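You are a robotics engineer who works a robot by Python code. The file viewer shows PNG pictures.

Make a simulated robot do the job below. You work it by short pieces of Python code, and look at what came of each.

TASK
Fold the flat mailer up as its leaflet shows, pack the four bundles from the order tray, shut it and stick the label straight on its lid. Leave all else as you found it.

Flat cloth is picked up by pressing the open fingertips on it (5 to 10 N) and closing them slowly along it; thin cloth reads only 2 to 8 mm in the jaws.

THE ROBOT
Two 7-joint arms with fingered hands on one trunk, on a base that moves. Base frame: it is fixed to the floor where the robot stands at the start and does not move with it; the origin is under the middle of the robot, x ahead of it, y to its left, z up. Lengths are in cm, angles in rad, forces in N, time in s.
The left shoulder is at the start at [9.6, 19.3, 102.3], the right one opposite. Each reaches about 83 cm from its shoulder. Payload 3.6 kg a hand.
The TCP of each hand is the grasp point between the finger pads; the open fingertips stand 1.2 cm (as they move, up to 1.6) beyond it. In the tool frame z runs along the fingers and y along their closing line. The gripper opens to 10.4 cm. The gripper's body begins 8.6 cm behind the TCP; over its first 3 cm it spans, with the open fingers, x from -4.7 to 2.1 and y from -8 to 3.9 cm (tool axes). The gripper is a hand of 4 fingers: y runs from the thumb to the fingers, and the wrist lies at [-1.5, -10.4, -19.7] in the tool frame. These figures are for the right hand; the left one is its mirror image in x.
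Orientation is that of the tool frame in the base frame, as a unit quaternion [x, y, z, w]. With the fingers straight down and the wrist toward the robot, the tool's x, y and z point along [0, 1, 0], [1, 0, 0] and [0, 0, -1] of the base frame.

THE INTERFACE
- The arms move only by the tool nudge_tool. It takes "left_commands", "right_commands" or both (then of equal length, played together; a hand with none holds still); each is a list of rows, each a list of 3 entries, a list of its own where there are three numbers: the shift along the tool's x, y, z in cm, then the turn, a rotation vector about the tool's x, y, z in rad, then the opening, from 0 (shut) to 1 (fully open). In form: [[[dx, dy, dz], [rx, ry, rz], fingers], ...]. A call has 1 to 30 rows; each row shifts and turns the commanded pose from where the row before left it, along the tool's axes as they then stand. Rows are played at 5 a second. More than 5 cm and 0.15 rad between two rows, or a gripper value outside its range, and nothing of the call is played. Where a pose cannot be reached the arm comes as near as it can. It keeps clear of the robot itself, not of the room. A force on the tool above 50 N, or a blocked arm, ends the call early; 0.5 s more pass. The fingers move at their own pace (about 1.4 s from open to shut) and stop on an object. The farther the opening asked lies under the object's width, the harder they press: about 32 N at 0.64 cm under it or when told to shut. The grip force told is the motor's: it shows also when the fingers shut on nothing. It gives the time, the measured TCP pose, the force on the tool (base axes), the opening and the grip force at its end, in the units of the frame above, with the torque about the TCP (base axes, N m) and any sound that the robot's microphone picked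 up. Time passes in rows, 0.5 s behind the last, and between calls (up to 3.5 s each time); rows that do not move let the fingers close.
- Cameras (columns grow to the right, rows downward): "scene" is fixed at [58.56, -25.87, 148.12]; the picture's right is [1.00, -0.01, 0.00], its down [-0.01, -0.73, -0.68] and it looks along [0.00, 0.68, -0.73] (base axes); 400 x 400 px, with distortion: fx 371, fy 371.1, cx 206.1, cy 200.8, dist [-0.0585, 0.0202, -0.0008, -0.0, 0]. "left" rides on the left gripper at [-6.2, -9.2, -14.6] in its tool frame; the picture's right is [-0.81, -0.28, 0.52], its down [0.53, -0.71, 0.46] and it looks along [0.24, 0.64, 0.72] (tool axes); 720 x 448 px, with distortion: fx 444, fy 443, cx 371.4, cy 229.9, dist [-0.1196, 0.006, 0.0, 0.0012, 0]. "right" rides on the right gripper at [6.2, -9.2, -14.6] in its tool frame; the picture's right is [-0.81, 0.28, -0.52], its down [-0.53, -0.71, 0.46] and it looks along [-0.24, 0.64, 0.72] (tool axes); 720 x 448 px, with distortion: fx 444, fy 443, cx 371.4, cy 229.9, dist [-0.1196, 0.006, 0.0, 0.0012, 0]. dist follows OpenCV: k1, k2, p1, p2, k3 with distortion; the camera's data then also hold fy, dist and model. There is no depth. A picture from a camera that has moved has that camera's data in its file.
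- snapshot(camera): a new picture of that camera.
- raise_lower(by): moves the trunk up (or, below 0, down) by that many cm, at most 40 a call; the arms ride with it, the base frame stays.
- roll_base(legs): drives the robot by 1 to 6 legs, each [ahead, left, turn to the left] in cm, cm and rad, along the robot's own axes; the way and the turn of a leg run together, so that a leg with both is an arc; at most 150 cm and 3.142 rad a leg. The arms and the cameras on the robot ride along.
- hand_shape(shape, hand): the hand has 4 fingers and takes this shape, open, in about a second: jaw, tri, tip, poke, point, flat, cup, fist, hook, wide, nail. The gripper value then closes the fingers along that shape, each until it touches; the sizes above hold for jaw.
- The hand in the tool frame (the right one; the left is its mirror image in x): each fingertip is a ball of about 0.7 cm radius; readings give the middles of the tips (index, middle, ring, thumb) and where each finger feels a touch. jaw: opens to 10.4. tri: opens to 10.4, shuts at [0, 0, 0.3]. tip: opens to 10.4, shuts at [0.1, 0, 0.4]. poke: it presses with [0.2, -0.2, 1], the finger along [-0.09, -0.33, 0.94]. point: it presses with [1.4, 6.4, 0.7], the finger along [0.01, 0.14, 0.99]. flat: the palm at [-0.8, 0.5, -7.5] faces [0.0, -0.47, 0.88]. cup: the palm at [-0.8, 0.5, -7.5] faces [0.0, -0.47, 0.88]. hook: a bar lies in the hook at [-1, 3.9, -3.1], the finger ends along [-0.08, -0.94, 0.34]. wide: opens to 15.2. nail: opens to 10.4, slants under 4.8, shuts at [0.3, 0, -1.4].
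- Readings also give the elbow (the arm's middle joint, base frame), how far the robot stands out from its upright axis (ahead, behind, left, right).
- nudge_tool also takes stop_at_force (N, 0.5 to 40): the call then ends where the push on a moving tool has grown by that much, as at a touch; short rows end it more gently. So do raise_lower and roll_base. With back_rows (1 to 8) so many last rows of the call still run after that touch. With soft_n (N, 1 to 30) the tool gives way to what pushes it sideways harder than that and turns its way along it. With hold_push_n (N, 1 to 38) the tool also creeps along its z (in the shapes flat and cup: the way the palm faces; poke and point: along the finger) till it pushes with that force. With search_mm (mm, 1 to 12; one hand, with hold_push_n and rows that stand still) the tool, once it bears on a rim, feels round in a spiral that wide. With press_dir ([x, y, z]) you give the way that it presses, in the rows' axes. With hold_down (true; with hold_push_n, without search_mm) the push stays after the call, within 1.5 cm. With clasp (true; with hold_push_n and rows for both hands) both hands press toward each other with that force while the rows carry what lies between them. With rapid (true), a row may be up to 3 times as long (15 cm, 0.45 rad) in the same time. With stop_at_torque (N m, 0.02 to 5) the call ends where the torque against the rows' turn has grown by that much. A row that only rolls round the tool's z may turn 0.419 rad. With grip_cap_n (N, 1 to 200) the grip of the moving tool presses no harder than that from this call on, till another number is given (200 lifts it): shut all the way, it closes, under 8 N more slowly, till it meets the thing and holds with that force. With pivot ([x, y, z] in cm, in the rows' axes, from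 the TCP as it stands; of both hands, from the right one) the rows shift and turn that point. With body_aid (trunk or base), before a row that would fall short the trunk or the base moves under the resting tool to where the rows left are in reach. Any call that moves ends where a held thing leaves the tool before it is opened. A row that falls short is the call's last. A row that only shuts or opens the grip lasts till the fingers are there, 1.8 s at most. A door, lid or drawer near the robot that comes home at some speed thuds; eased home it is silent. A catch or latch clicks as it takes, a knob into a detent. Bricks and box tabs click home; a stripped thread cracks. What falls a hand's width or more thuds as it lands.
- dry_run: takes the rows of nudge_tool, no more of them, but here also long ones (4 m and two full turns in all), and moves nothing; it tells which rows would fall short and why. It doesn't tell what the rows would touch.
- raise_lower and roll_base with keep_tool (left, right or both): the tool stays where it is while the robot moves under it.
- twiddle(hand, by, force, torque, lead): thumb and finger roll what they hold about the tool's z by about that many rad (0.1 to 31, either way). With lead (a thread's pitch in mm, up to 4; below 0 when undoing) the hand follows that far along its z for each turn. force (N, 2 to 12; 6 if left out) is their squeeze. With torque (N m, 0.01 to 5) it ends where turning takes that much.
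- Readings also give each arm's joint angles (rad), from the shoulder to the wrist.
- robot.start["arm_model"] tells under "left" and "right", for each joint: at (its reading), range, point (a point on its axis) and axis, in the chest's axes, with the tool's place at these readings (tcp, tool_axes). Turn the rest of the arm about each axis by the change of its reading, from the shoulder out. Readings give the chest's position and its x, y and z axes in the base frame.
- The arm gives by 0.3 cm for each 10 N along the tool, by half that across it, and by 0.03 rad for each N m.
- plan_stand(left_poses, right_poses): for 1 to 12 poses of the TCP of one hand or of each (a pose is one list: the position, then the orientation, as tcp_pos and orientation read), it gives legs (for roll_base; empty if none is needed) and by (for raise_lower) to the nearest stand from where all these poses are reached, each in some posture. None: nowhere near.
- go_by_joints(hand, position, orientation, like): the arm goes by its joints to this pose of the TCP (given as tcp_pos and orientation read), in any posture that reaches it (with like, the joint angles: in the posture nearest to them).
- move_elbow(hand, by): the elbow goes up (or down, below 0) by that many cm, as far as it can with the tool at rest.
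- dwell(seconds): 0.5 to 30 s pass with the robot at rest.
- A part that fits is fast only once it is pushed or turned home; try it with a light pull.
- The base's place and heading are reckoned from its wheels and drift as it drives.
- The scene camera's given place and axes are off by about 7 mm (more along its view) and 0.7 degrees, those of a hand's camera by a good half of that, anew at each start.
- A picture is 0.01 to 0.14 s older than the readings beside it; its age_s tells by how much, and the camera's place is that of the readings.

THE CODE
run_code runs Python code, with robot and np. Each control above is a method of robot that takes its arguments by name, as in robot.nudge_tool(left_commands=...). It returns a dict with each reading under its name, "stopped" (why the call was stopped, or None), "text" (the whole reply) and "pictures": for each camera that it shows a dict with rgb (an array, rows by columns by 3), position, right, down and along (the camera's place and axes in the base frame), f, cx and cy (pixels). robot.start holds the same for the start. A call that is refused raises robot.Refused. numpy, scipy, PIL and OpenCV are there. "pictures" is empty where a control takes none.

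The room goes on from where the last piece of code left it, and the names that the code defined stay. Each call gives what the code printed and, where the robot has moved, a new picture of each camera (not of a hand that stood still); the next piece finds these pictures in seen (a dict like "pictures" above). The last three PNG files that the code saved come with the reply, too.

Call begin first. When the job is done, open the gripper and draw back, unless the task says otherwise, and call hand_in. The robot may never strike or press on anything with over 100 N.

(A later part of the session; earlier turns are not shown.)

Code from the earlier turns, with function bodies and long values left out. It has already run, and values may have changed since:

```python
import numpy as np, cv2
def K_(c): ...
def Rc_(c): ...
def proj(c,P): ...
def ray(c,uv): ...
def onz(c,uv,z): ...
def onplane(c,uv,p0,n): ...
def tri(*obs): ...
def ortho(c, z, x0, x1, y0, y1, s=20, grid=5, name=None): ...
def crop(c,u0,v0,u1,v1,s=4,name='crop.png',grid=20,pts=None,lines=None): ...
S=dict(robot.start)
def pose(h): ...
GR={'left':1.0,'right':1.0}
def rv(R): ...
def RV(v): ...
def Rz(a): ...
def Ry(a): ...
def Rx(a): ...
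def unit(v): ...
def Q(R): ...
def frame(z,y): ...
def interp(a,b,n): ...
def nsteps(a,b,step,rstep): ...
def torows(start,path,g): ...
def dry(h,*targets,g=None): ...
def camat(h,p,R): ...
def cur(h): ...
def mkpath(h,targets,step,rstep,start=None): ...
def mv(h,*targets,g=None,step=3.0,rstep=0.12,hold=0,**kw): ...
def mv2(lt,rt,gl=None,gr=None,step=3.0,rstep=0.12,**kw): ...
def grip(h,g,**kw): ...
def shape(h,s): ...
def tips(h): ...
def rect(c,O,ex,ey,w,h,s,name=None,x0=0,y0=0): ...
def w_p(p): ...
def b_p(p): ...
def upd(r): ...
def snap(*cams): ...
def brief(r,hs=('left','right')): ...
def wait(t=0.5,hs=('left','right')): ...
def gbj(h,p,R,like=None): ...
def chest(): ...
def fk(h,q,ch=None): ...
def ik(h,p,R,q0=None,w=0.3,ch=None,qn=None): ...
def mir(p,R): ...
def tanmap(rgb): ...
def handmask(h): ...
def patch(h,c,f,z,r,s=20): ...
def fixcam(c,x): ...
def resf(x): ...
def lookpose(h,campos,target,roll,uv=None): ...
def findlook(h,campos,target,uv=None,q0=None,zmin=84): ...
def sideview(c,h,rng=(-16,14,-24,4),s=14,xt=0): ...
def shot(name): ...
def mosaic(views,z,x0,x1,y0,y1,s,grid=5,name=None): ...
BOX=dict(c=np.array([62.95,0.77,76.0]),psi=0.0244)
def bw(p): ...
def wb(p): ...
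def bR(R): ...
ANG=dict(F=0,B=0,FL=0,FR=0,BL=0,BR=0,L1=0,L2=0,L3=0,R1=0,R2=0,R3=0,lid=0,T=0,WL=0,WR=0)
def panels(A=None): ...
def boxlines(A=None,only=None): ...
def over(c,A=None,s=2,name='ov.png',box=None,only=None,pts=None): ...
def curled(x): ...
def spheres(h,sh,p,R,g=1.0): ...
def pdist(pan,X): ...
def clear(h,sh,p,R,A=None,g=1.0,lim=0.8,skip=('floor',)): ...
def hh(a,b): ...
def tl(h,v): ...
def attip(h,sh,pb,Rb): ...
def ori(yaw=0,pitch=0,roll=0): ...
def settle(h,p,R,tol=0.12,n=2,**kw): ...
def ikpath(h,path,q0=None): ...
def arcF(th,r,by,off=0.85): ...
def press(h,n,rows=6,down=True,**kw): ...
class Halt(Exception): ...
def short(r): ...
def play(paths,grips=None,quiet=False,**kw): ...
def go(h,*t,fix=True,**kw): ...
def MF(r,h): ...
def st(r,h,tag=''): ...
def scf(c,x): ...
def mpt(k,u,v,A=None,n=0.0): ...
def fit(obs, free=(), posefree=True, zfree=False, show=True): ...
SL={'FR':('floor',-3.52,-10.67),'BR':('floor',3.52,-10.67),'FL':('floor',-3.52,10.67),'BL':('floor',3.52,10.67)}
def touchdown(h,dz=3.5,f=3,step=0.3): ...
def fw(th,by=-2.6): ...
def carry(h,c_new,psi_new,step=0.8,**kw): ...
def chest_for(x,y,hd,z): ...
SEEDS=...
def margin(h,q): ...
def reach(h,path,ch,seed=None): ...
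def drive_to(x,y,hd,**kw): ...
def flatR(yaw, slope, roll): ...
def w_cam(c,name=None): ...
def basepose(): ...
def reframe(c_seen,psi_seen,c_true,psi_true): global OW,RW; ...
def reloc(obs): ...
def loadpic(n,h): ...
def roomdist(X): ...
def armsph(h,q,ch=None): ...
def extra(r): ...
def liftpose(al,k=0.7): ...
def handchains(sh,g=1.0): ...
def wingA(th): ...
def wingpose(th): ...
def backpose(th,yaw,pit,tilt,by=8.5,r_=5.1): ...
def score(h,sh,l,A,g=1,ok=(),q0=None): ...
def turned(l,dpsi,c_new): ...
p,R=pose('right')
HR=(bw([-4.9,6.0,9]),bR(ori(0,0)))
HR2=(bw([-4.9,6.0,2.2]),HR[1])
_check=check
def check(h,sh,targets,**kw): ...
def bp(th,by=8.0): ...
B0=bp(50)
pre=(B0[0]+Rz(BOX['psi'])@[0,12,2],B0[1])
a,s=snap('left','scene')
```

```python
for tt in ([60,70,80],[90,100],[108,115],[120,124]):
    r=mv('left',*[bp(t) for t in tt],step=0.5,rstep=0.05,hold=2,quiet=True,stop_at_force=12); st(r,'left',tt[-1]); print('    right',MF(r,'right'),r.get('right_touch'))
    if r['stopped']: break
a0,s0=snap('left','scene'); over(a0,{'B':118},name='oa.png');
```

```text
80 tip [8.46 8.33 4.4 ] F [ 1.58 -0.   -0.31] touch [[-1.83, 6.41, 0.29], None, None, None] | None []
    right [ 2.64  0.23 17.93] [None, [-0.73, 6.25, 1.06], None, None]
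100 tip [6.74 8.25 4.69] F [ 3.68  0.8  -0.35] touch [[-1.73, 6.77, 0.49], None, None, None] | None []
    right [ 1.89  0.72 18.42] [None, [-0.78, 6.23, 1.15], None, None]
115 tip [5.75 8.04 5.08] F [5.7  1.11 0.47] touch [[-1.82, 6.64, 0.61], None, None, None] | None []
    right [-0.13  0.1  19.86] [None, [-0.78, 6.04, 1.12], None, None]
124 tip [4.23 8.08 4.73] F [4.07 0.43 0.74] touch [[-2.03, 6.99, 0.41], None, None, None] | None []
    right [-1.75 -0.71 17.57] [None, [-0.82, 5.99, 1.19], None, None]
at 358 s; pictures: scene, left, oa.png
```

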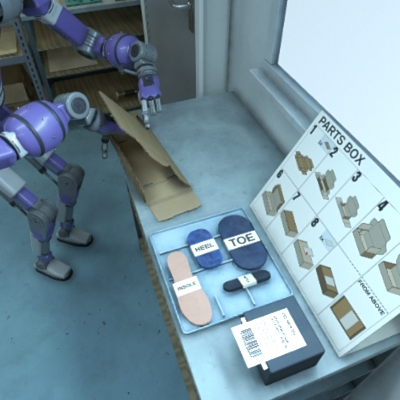

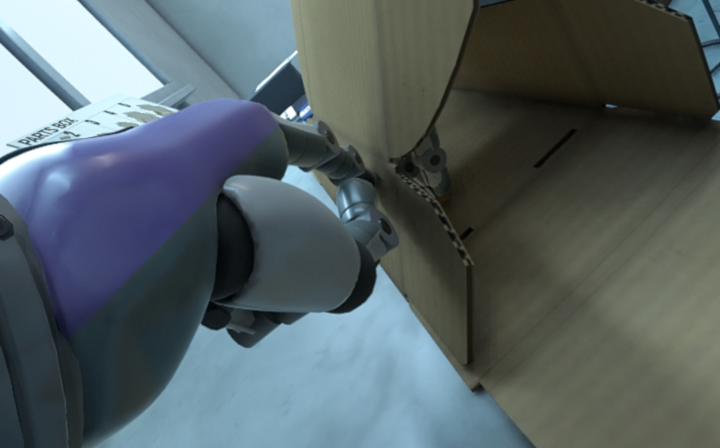

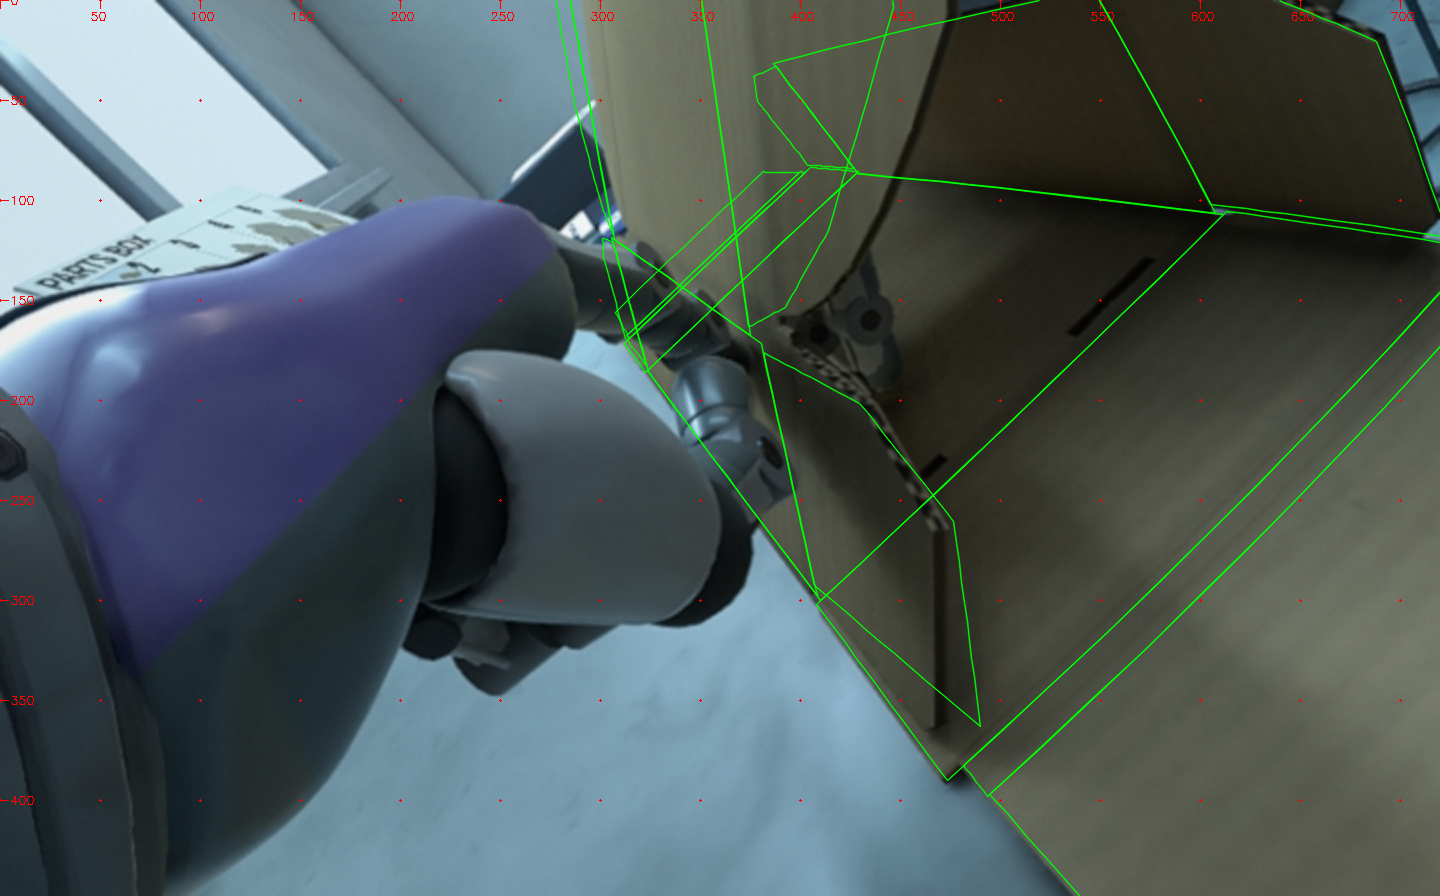

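```python
r=mv('left',*[bp(t) for t in (112,100,88,76,68)],step=0.5,rstep=0.05,hold=2,quiet=True); st(r,'left')
wait(2,('left',))
a,b,s=snap('left','right','scene'); over(a,{'B':90},name='oa.png'); over(s,{'B':90},s=6,box=(90,40,290,240),name='os.png');
```

```text
tip [9.35 8.18 4.02] F [-0.05 -0.18 -0.07] touch None | None []
t=365.4 stop=None
  left p=[67.54 15.98 77.4 ] F=[-0.52 -0.56  0.5 ] T=[ 0.01  0.03 -0.03] w=0.00 gf=0.1
  ! left_mean force: [-0.06, 0.18, -0.22]
  ! right_mean force: [-4.64, -2.35, 17.89]
  ! right_touch: [-, [-0.82, 6.21, 1.1], -, -]
  ! stops so far: 1
at 366 s; pictures: scene, left, oa.png, os.png
```

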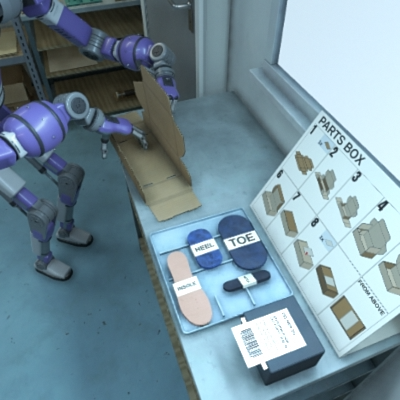

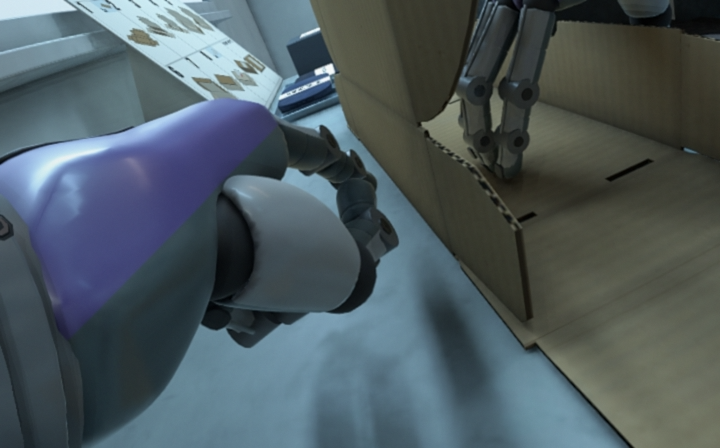

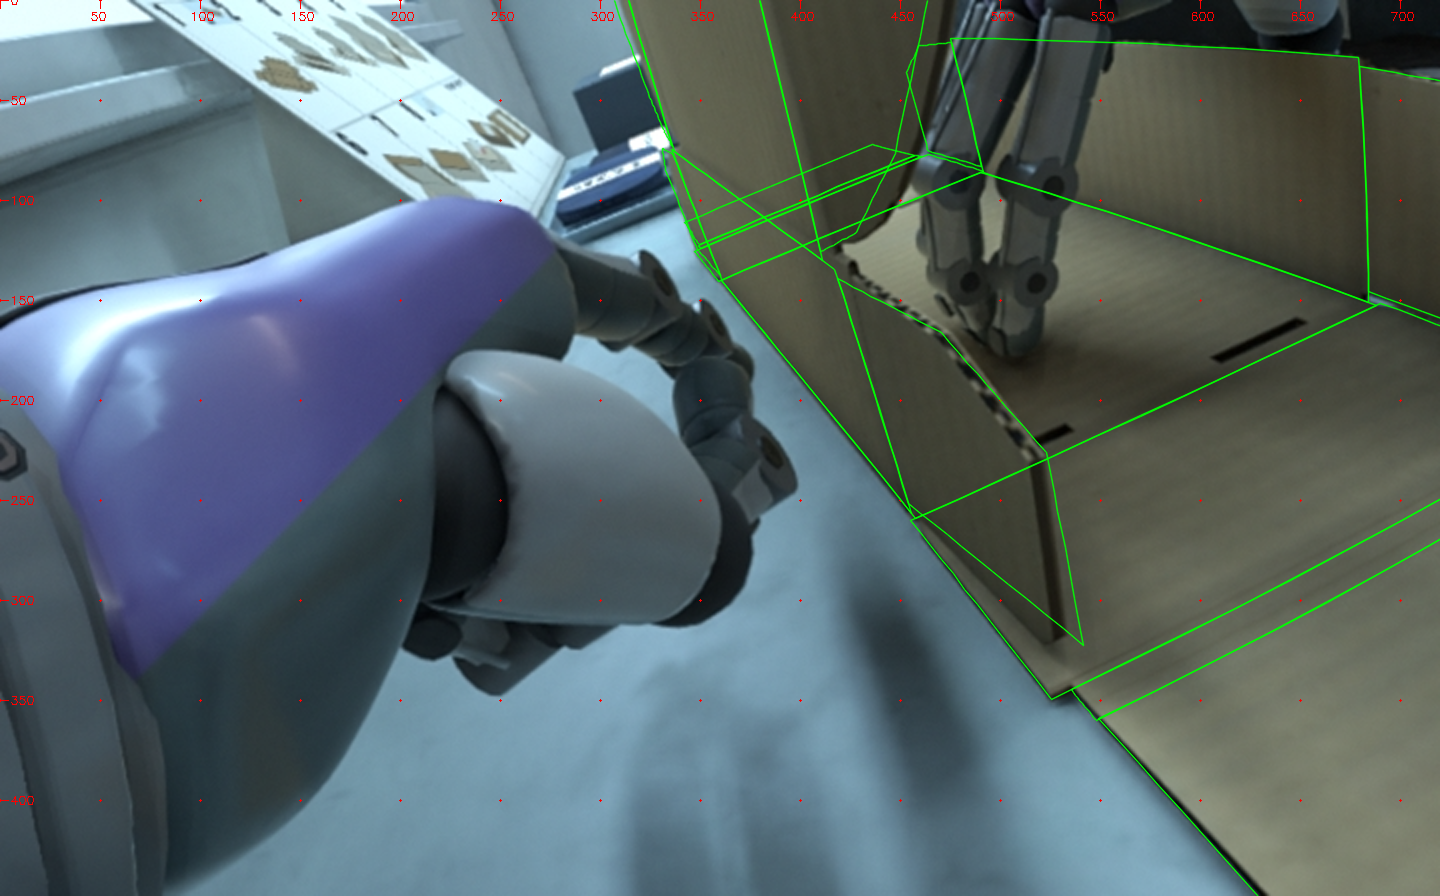

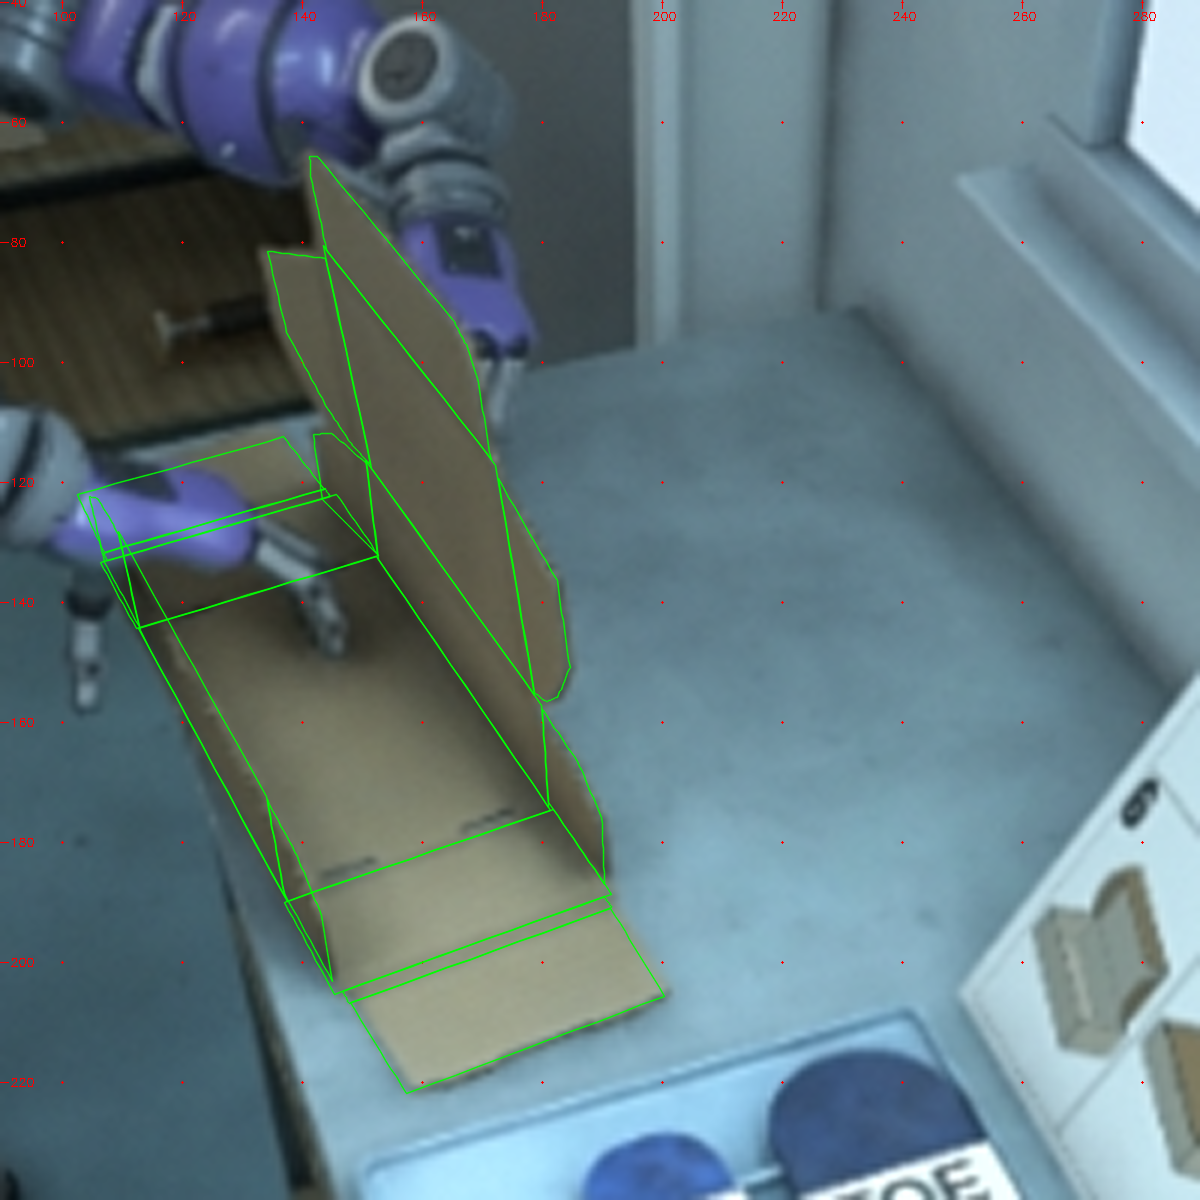

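```python
ANG.update(B=91,lid=4,BL=4,WL=17)
def rehold(h,pb,Rb,n=14,up=2.0,z0=2.2):
    p,R=pose(h); H=(bw([pb[0],pb[1],z0]),bR(Rb))
    go(h,(p+[0,0,up],R),(np.r_[H[0][:2],p[2]+up],H[1]),H,step=1.2,stop_at_force=6); touchdown(h,1.5); press(h,n,rows=8); print(wb(tips(h)))
rehold('right',[-4.9,0.0],ori(0,0))
def earpose(h,ear,ph,yaw,pit,r_=4.7,z=3.7,tilt=0):
    o,U,V,N,_=panels({ear:ph})[ear]; return attip(h,'point',o+r_*U+z*V-N*0.9,Ry(np.radians(tilt))@ori(yaw,pit))
def bl(ph): return earpose('left','BL',ph,np.interp(ph,[0,60,120],[-102,-95,-80]),15)
for ph in (-20,0,30,60,90,110,125): print(ph,clear('left','point',*bl(ph),{'BL':max(ph,4)},lim=1.2),hh(('left','point',*bl(ph)),('right','jaw',*pose('right'))),clear('right','jaw',*pose('right'),{'BL':ph},lim=1.2,skip=('floor','F')))
check('left','point',[bl(t) for t in (-20,0,30,60,90,110,125)],skip=tuple(panels()),lim=6)
```

```text
!! ["stopped in row 9 (right hand): the force on the tool changed by as much as was asked; the commanded pose now lies on the row's line, as far along as the tool got"]
t=372.1 stop=stopped in row 9 (right hand): the force on the tool changed by as much as was asked; the commanded pose now lies on the row's line, as far along as the tool got
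  right p=[53.64  0.14 77.64] F=[0.17 0.47 1.8 ] T=[ 0.   -0.11 -0.06] w=9.46 gf=0.1
  ! right_touch: [-, [-1.15, 6.18, 1.21], -, -]
  ! stops so far: 1
  ! stopped in row 9 (right hand): the force on the tool changed by as much as was asked; the commanded pose now lies on the row's line, as far along as the tool got
Traceback (most recent call last):
  File "code73", line 6, in <module>
    rehold('right',[-4.9,0.0],ori(0,0))
    ~~~~~~^^^^^^^^^^^^^^^^^^^^^^^^^^^^^
  File "code73", line 5, in rehold
    go(h,(p+[0,0,up],R),(np.r_[H[0][:2],p[2]+up],H[1]),H,step=1.2,stop_at_force=6); touchdown(h,1.5); press(h,n,rows=8); print(wb(tips(h)))
    ~~^^^^^^^^^^^^^^^^^^^^^^^^^^^^^^^^^^^^^^^^^^^^^^^^^^^^^^^^^^^^^^^^^^^^^^^^^^^^
Halt: move of right ended early
at 372 s; pictures: scene, right
```

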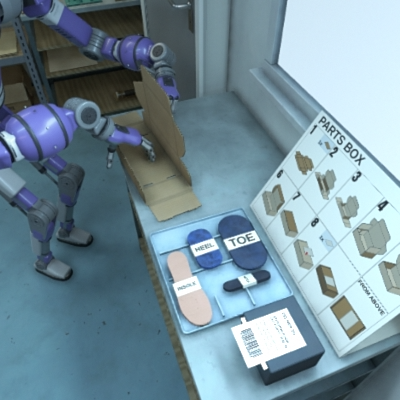

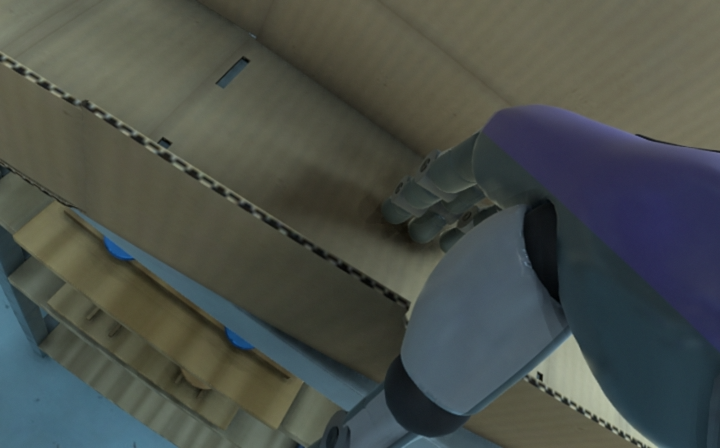

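```python
def rehold(h,pb,Rb,n=14,up=2.5,z0=2.2):
    p,R=pose(h); H=(bw([pb[0],pb[1],z0]),bR(Rb))
    go(h,(p+[0,0,up],R),step=1.2); go(h,(np.r_[H[0][:2],p[2]+up],H[1]),H,step=1.2,stop_at_force=6); touchdown(h,1.5); press(h,n,rows=8); print(wb(tips(h)))
press('right',14,rows=8); print(wb(tips('right')))
def earpose(h,ear,ph,yaw,pit,r_=4.7,z=3.7,tilt=0):
    o,U,V,N,_=panels({ear:ph})[ear]; return attip(h,'point',o+r_*U+z*V-N*0.9,Ry(np.radians(tilt))@ori(yaw,pit))
def bl(ph): return earpose('left','BL',ph,np.interp(ph,[0,60,120],[-102,-95,-80]),15)
for ph in (-20,0,30,60,90,110,125): print(ph,clear('left','point',*bl(ph),{'BL':max(ph,4)},lim=1.2),hh(('left','point',*bl(ph)),('right','jaw',*pose('right'))),clear('right','jaw',*pose('right'),{'BL':ph},lim=1.2,skip=('floor','F')))
check('left','point',[bl(t) for t in (-20,0,30,60,90,110,125)],skip=tuple(panels()),lim=6)
```

```text
t=375.9 stop=None
  right p=[53.63  0.17 77.46] F=[-3.92  0.32 14.7 ] T=[-0.02 -0.82 -0.06] w=9.43 gf=0.0
  ! left_mean force: [-0.09, -0.04, 0.13]
  ! right_mean force: [-2.21, -1.16, 11.4]
  ! right_touch: [-, [-0.95, 6.05, 1.13], -, -]
  ! stops so far: 1
[[  0.84   0.62   1.06]
 [  1.    -1.01   0.89]
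 [  1.1   -2.64   1.32]
 [-10.82   0.15   1.42]]
-20 {} (15.2, 'index', 'index') {'table:index': 0.4, 'table:middle': 0.4, 'table:ring': 0.4}
0 {'BL:index': 0.4} (15.0, 'index', 'index') {'table:index': 0.4, 'table:middle': 0.4, 'table:ring': 0.4}
30 {'BL:index': 0.1} (14.0, 'index', 'index') {'table:index': 0.4, 'table:middle': 0.4, 'table:ring': 0.4}
60 {'BL:index': 0.1} (12.1, 'index', 'index') {'table:index': 0.4, 'table:middle': 0.4, 'table:ring': 0.4}
90 {'BL:index': 0.1} (9.8, 'index', 'index') {'table:index': 0.4, 'table:middle': 0.4, 'table:ring': 0.4}
110 {'BL:index': 0.1, 'WL:middle': 0.5, 'WL:ring': 0.4, 'WL:palm': 0.8} (8.1, 'index', 'index') {'table:index': 0.4, 'table:middle': 0.4, 'table:ring': 0.4}
125 {'BL:index': 0.1, 'WL:middle': 0.0, 'WL:ring': -0.4, 'WL:palm': -0.1} (7.0, 'index', 'index') {'table:index': 0.4, 'table:middle': 0.4, 'table:ring': 0.4}
check left n=12 reach err 0.00 margin 0.24 qend [ 0.45  0.46 -0.25  2.26  0.55 -1.1  -0.11] {'ARM/door': (7.0, 0), 'ARM/handle': (5.6, 2)}
at 376 s; pictures: scene
```

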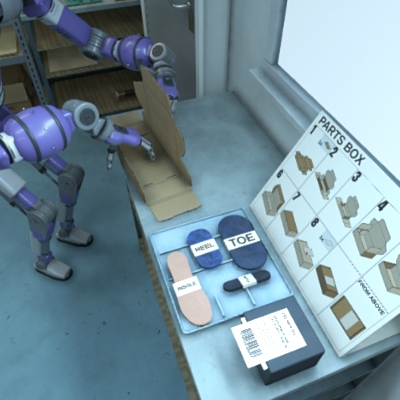

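```python
def bl(ph): return earpose('left','BL',ph,np.interp(ph,[0,60,120],[-100,-92,-72]),np.interp(ph,[0,120],[15,20]),tilt=np.interp(ph,[30,110],[0,-12]))
for ph in (-20,0,30,60,90,110,125): print(ph,clear('left','point',*bl(ph),{'BL':max(ph,4)},lim=1.5),hh(('left','point',*bl(ph)),('right','jaw',*pose('right'))))
check('left','point',[bl(t) for t in (-20,0,30,60,90,110,125)],skip=tuple(panels()),lim=6)
check('left','point',[bl(-20)],lim=6)
go('left',bl(-20),step=1,rstep=0.06,stop_at_force=4)
for tt in ([-5,10,25,40,55],[70,85,100,112,123]):
    r=mv('left',*[bl(t) for t in tt],step=0.6,rstep=0.05,hold=3,quiet=True,stop_at_force=6); st(r,'left',tt[-1])
    if r['stopped']: break
b0=snap('right')
r=mv('left',*[bl(t) for t in (108,92,78,66)],step=0.6,rstep=0.05,hold=2,quiet=True); st(r,'left')
a,b,s=snap('left','right','scene'); over(b0,{'BL':123},name='oa.png'); over(b,{'BL':90},name='ob.png');
```

```text
-20 {} (15.2, 'index', 'index')
0 {'BL:index': 0.4} (15.0, 'index', 'index')
30 {'BL:index': 0.1} (14.0, 'index', 'index')
60 {'BL:index': 0.1} (12.1, 'index', 'index')
90 {'BL:index': 0.1} (9.8, 'index', 'index')
110 {'BL:index': 0.1, 'WL:ring': 1.4} (8.1, 'index', 'index')
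125 {'BL:index': 0.1, 'WL:ring': 0.9, 'WL:palm': 1.2} (7.0, 'index', 'index')
check left n=12 reach err 0.00 margin 0.18 qend [ 0.23  0.2  -0.22  2.31  0.18 -0.89 -0.28] {'ARM/handle': (5.9, 1)}
check left n=3 reach err 0.00 margin 0.59 qend [ 0.57  0.82 -0.15  1.93  1.39 -1.   -0.73] {'ARM/handle': (5.9, 1)}
  left at [67.03 23.15 77.98] err [ 0.07 -0.04 -0.05] F=[-0.22 -0.03  0.  ] q=[ 0.58  0.83 -0.16  1.92  1.4  -1.   -0.74]
55 tip [ 3.26 14.71  3.58] F [ 1.1   1.02 -0.03] touch [[-1.93, 6.75, 0.51], None, None, None] | None []
123 tip [1.91 9.18 3.55] F [-0.41  0.66  0.04] touch [[-0.96, 6.89, 0.5], None, None, None] | None []
 tip [ 2.81 13.89  3.51] F [ 0.22  0.44 -0.01] touch None | None []
at 395 s; pictures: scene, left, oa.png, ob.png
```

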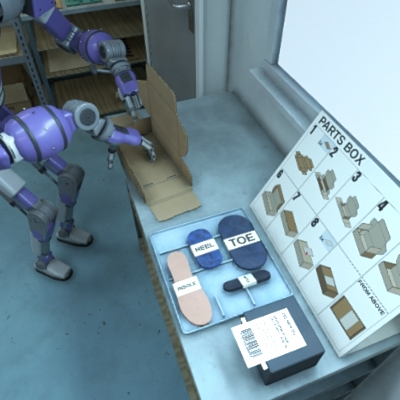

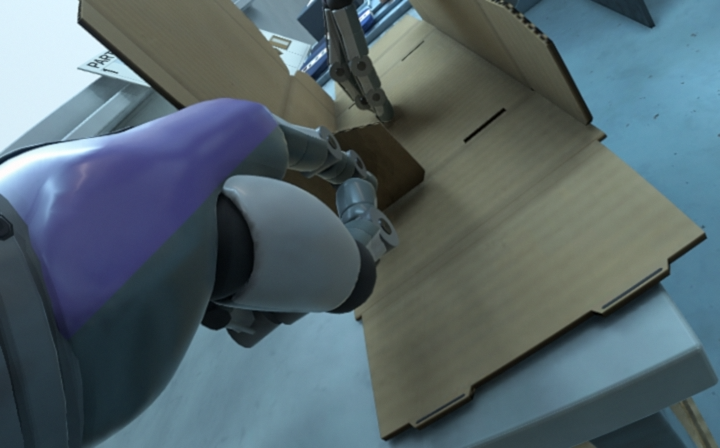

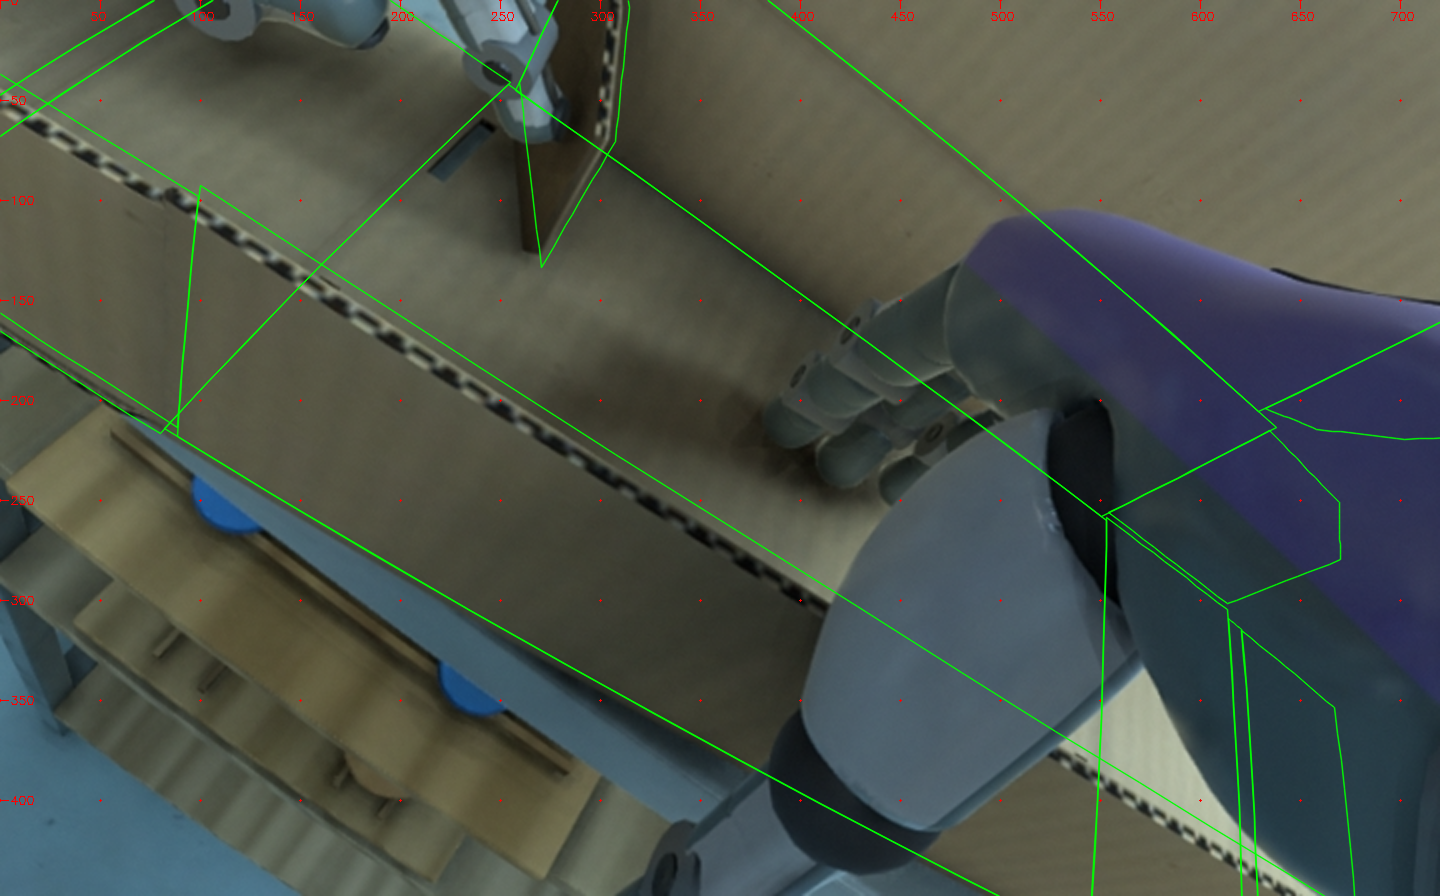

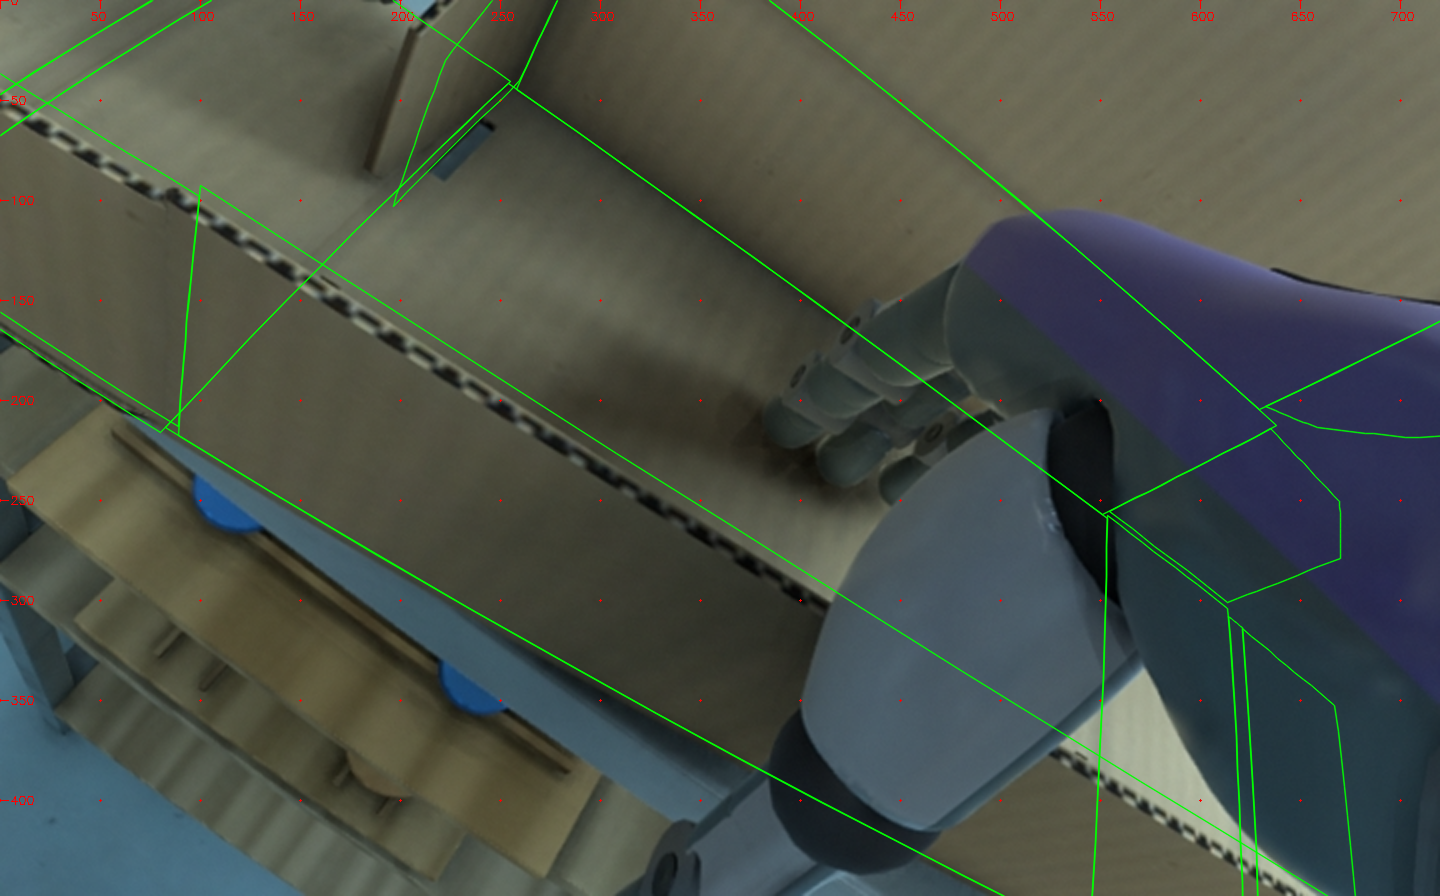

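```python
ANG['BL']=82; fit([(b,('BL',6.2,.5),(185,86)),(b,('BL',6.2,4.5),(206,14))],free=['BL'],posefree=False)
print(clear('left','point',*bl(135),{'BL':135},lim=1.5))
r=mv('left',*[bl(t) for t in (80,95,110,122,134)],step=0.7,rstep=0.05,hold=3,quiet=True,stop_at_force=6); st(r,'left')
r=mv('left',*[bl(t) for t in (118,100,84,70)],step=0.7,rstep=0.05,hold=2,quiet=True); st(r,'left')
a,b,s=snap('left','right','scene'); over(b,{'BL':90},name='ob.png',s=3,box=(100,0,400,200));
```

```text
fit c [58.5   0.75 76.05] psi 8.06 deg {'BL': np.float64(82.7)} res [-2.7  2.7 -1.1  3. ]
{'BL:index': 0.1, 'WL:ring': 0.3, 'WL:palm': 0.5}
 tip [2.66 8.68 3.29] F [-0.56  0.83 -0.22] touch [[-1.08, 6.86, 0.42], None, None, None] | None []
 tip [ 2.45 13.65  3.59] F [-0.45  0.31  0.42] touch None | None []
at 403 s; pictures: scene, left, ob.png
```

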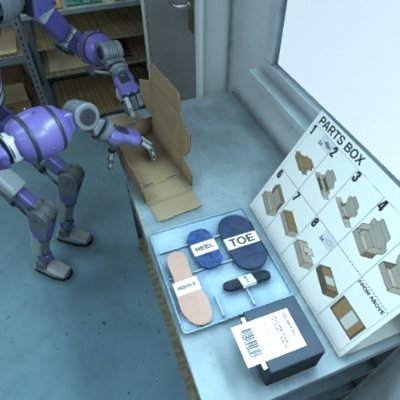

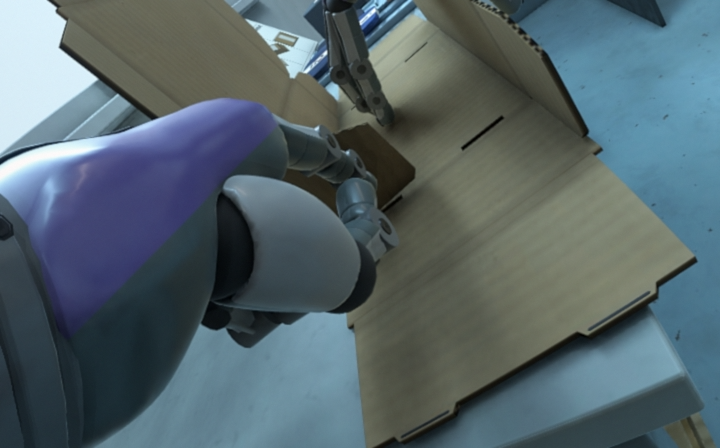

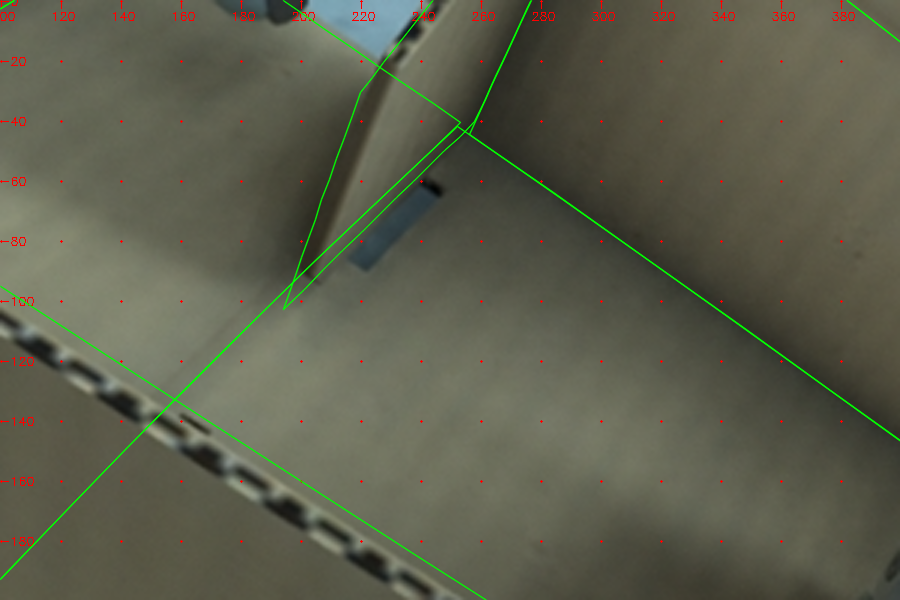

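```python
ANG['BL']=90; ANG['B']=86
over(s,s=6,box=(90,40,290,240),name='os.png'); over(a,name='oa.png')
def fl(ph): return earpose('left','FL',ph,np.interp(ph,[0,60,125],[-55,-70,-95]),np.interp(ph,[0,120],[12,15]))
for ph in (-20,0,30,60,90,110,135): print(ph,clear('left','point',*fl(ph),{'FL':max(ph,0)},lim=1.5),hh(('left','point',*fl(ph)),('right','jaw',*pose('right'))))
p,R=pose('left'); T=[(p+Rz(BOX['psi'])@[0,2,6],R),(fl(-20)[0]+[0,0,6],fl(-20)[1]),fl(-20)]
try: check('left','point',T+[fl(t) for t in (0,30,60,90,110,135)],lim=6,skip=('floor','FL'))
except Halt as e: print(e)
```

```text
-20 {} (12.0, 'index', 'cam')
0 {'FL:index': 0.1} (12.9, 'index', 'cam')
30 {'FL:index': 0.1} (14.1, 'index', 'cam')
60 {'FL:index': 0.1} (12.3, 'index', 'index')
90 {'FL:index': 0.1} (9.9, 'index', 'index')
110 {'FL:index': 0.1} (8.2, 'index', 'index')
135 {'FL:index': 0.1, 'BL:middle': 0.4, 'BL:ring': -0.1} (6.6, 'index', 'index')
check left n=22 reach err 9.57 margin 0.04 qend [ 2.24  0.82 -2.49  2.22 -0.34 -0.51  1.83] {'ARM/handle': (7.0, 16), 'BL:middle': (0.4, 21), 'BL:ring': (-0.1, 21)}
out of reach
at 403 s; pictures: os.png, oa.png
```

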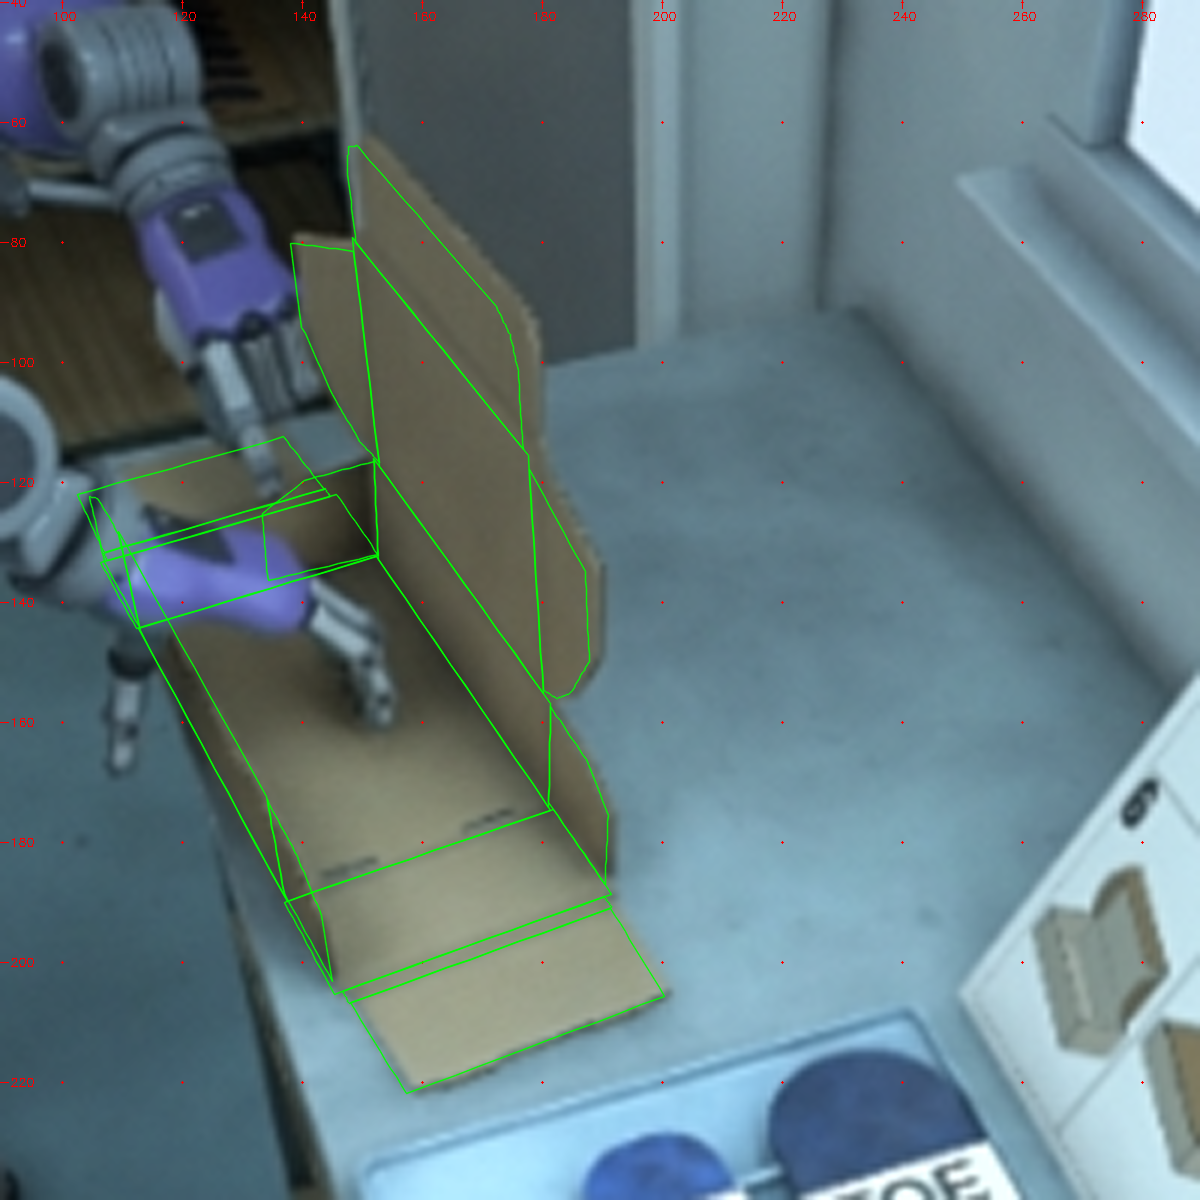

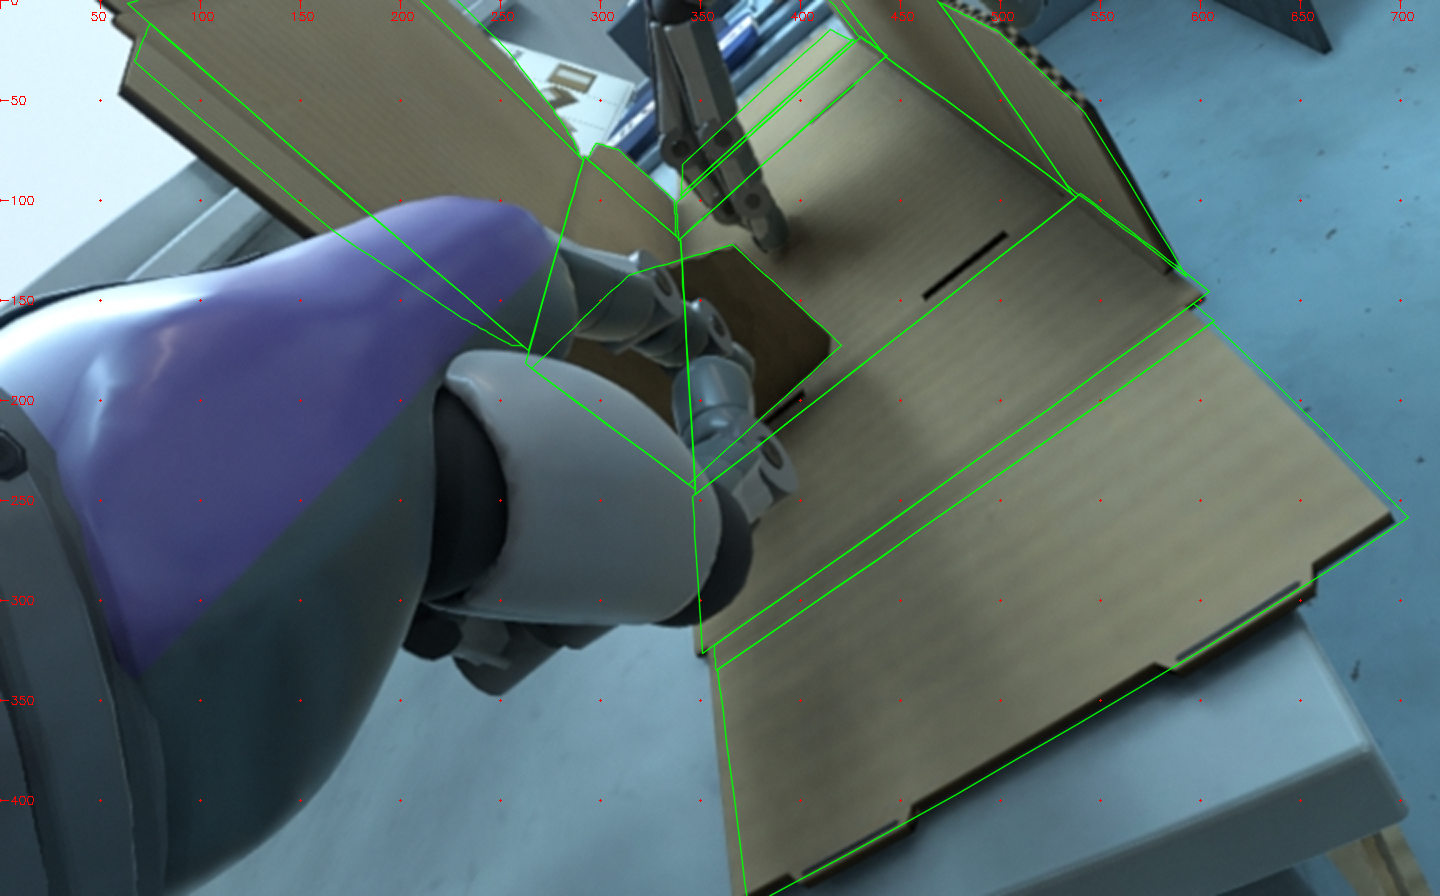

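```python
ANG.update(B=84.5,lid=3.5,BL=91,WL=15)
def rel(x,y,z,Rr):
    bx,by,hd=basepose(); H=Rz(np.radians(hd)); return np.array([bx,by,0])+H@[x,y,z],H@Rr
SHP={'left':'point','right':'jaw'}
def drivecheck(legs):
    x,y,hd=basepose(); H0=Rz(np.radians(hd)); o0=np.array([x,y,0]); Xs=[];rs=[]
    for h in ('left','right'):
        X,r=armsph(h,S[h+'_joint angles']); Y,s_,_=spheres(h,SHP[h],*pose(h),GR[h]); Xs+=[X,Y]; rs+=[r,s_]
    Xs.append(o0+np.array([[12,10,45],[12,-10,45],[5,10,5],[5,-10,5],[0,0,75],[5,0,100]])@H0.T); rs.append(np.array([8,8,8,8,17,18.]))
    X=(np.vstack(Xs)-o0)@H0; r=np.concatenate(rs); out={}
    for x1,y1,h1 in legs:
        for t in np.linspace(0,1,12):
            W=np.array([x+(x1-x)*t,y+(y1-y)*t,0])+X@Rz(np.radians(hd+(h1-hd)*t)).T
            D={**roomdist(W),**{k:pdist(pan,wb(W)) for k,pan in panels().items()}}
            for k,d in D.items(): out[k]=min(out.get(k,99),round(float((d-r).min()),1))
        x,y,hd=x1,y1,h1
    print('drive clearances',{k:v for k,v in out.items() if v<8}); return min(out.values())
p,R=pose('left'); TL_=[(p+Rz(BOX['psi'])@[0,3,3],R),(np.array([62,26,92]),ori(-65,15)),rel(50,17,106,ori(-15,15))]
check('left','point',TL_,lim=5)
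p,R=pose('right'); TR_=[(p+[0,0,10],R),(np.array([50,-6,96]),ori(-10,5)),rel(46,-20,106,ori(15,15))]
check('right','jaw',TR_,lim=5,boxlim=1.5)
go('right',TR_[0],step=1.5); go('right',*TR_[1:]); go('left',*TL_,step=2,rstep=0.08)
drivecheck([(10,10,-36),(10,1,0)]); drivecheck([(10,1,-36),(10,1,0)])
```

```text
check left n=14 reach err 3.13 margin 0.04 qend [ 1.47  0.8  -0.4   2.31  0.94 -1.72  0.67] {}
Traceback (most recent call last):
  File "code78", line 20, in <module>
    check('left','point',TL_,lim=5)
    ~~~~~^^^^^^^^^^^^^^^^^^^^^^^^^^
  File "code69", line 8, in check
    if float(t.split('reach err ')[1].split()[0])>0.6: raise Halt('out of reach')
                                                       ^^^^^^^^^^^^^^^^^^^^^^^^^^
Halt: out of reach
at 403 s; pictures: none, as the robot has not moved
```

```python
print(rel(50,17,106,ori(-15,15))[0], pose('left')[0])
p,R=pose('left'); TL_=[(p+Rz(BOX['psi'])@[0,4,1],R),(np.array([64,25,85]),ori(-75,15)),(np.array([69,25,100]),ori(-60,10)),rel(50,20,107,ori(-15,10))]
print(TL_[-1][0])
check('left','point',TL_,lim=5,boxlim=1.5)
p,R=pose('right'); TR_=[(p+[0,0,10],R),(np.array([50,-6,96]),ori(-10,5)),rel(48,-20,106,ori(15,10))]
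check('right','jaw',TR_,lim=5,boxlim=1.5)
```

```text
[ 67.95  18.29 106.  ] [59.59 20.75 77.85]
[ 69.72  20.72 107.  ]
check left n=17 reach err 0.00 margin 0.14 qend [ 1.51  0.82 -0.34  2.22  1.05 -1.79  0.58] {}
check right n=14 reach err 0.00 margin 0.21 qend [ 1.93  1.22 -0.95  2.3   1.24 -1.37  0.79] {}
at 403 s; pictures: none, as the robot has not moved
```

```python
go('right',TR_[0],step=1.5); go('right',*TR_[1:]); go('left',*TL_,step=2,rstep=0.08)
print(basepose())
drivecheck([(8,10,-36),(8,1,0)]); drivecheck([(8,1,-36),(8,1,0)]); drivecheck([(5,30,-36),(5,30,0),(5,1,0)]);
```

```text
right at [53.88 -0.   87.51] err [ 0.06 -0.24 -0.09] F=[-0.41  0.35 -0.6 ] q=[ 1.68  0.81 -1.25  2.05  1.05 -1.13  0.46]
  right at [ 44.4  -10.53 105.79] err [-0.09 -0.15 -0.21] F=[-0.5   0.07  0.1 ] q=[ 1.9   1.22 -0.93  2.31  1.22 -1.37  0.8 ]
  left at [ 69.75  20.81 107.05] err [0.03 0.09 0.05] F=[-0.15  0.48  0.1 ] q=[ 1.52  0.86 -0.37  2.21  1.07 -1.75  0.59]
(np.float64(17.559953810187984), np.float64(34.095028384855404), np.float64(-36.18766339733312))
drive clearances {'handle': 7.9, 'T': 6.6}
drive clearances {'handle': 7.9, 'T': 6.3, 'WL': 6.6}
drive clearances {'handle': 7.9, 'T': 7.2}
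at 416 s; pictures: scene, right, left
```

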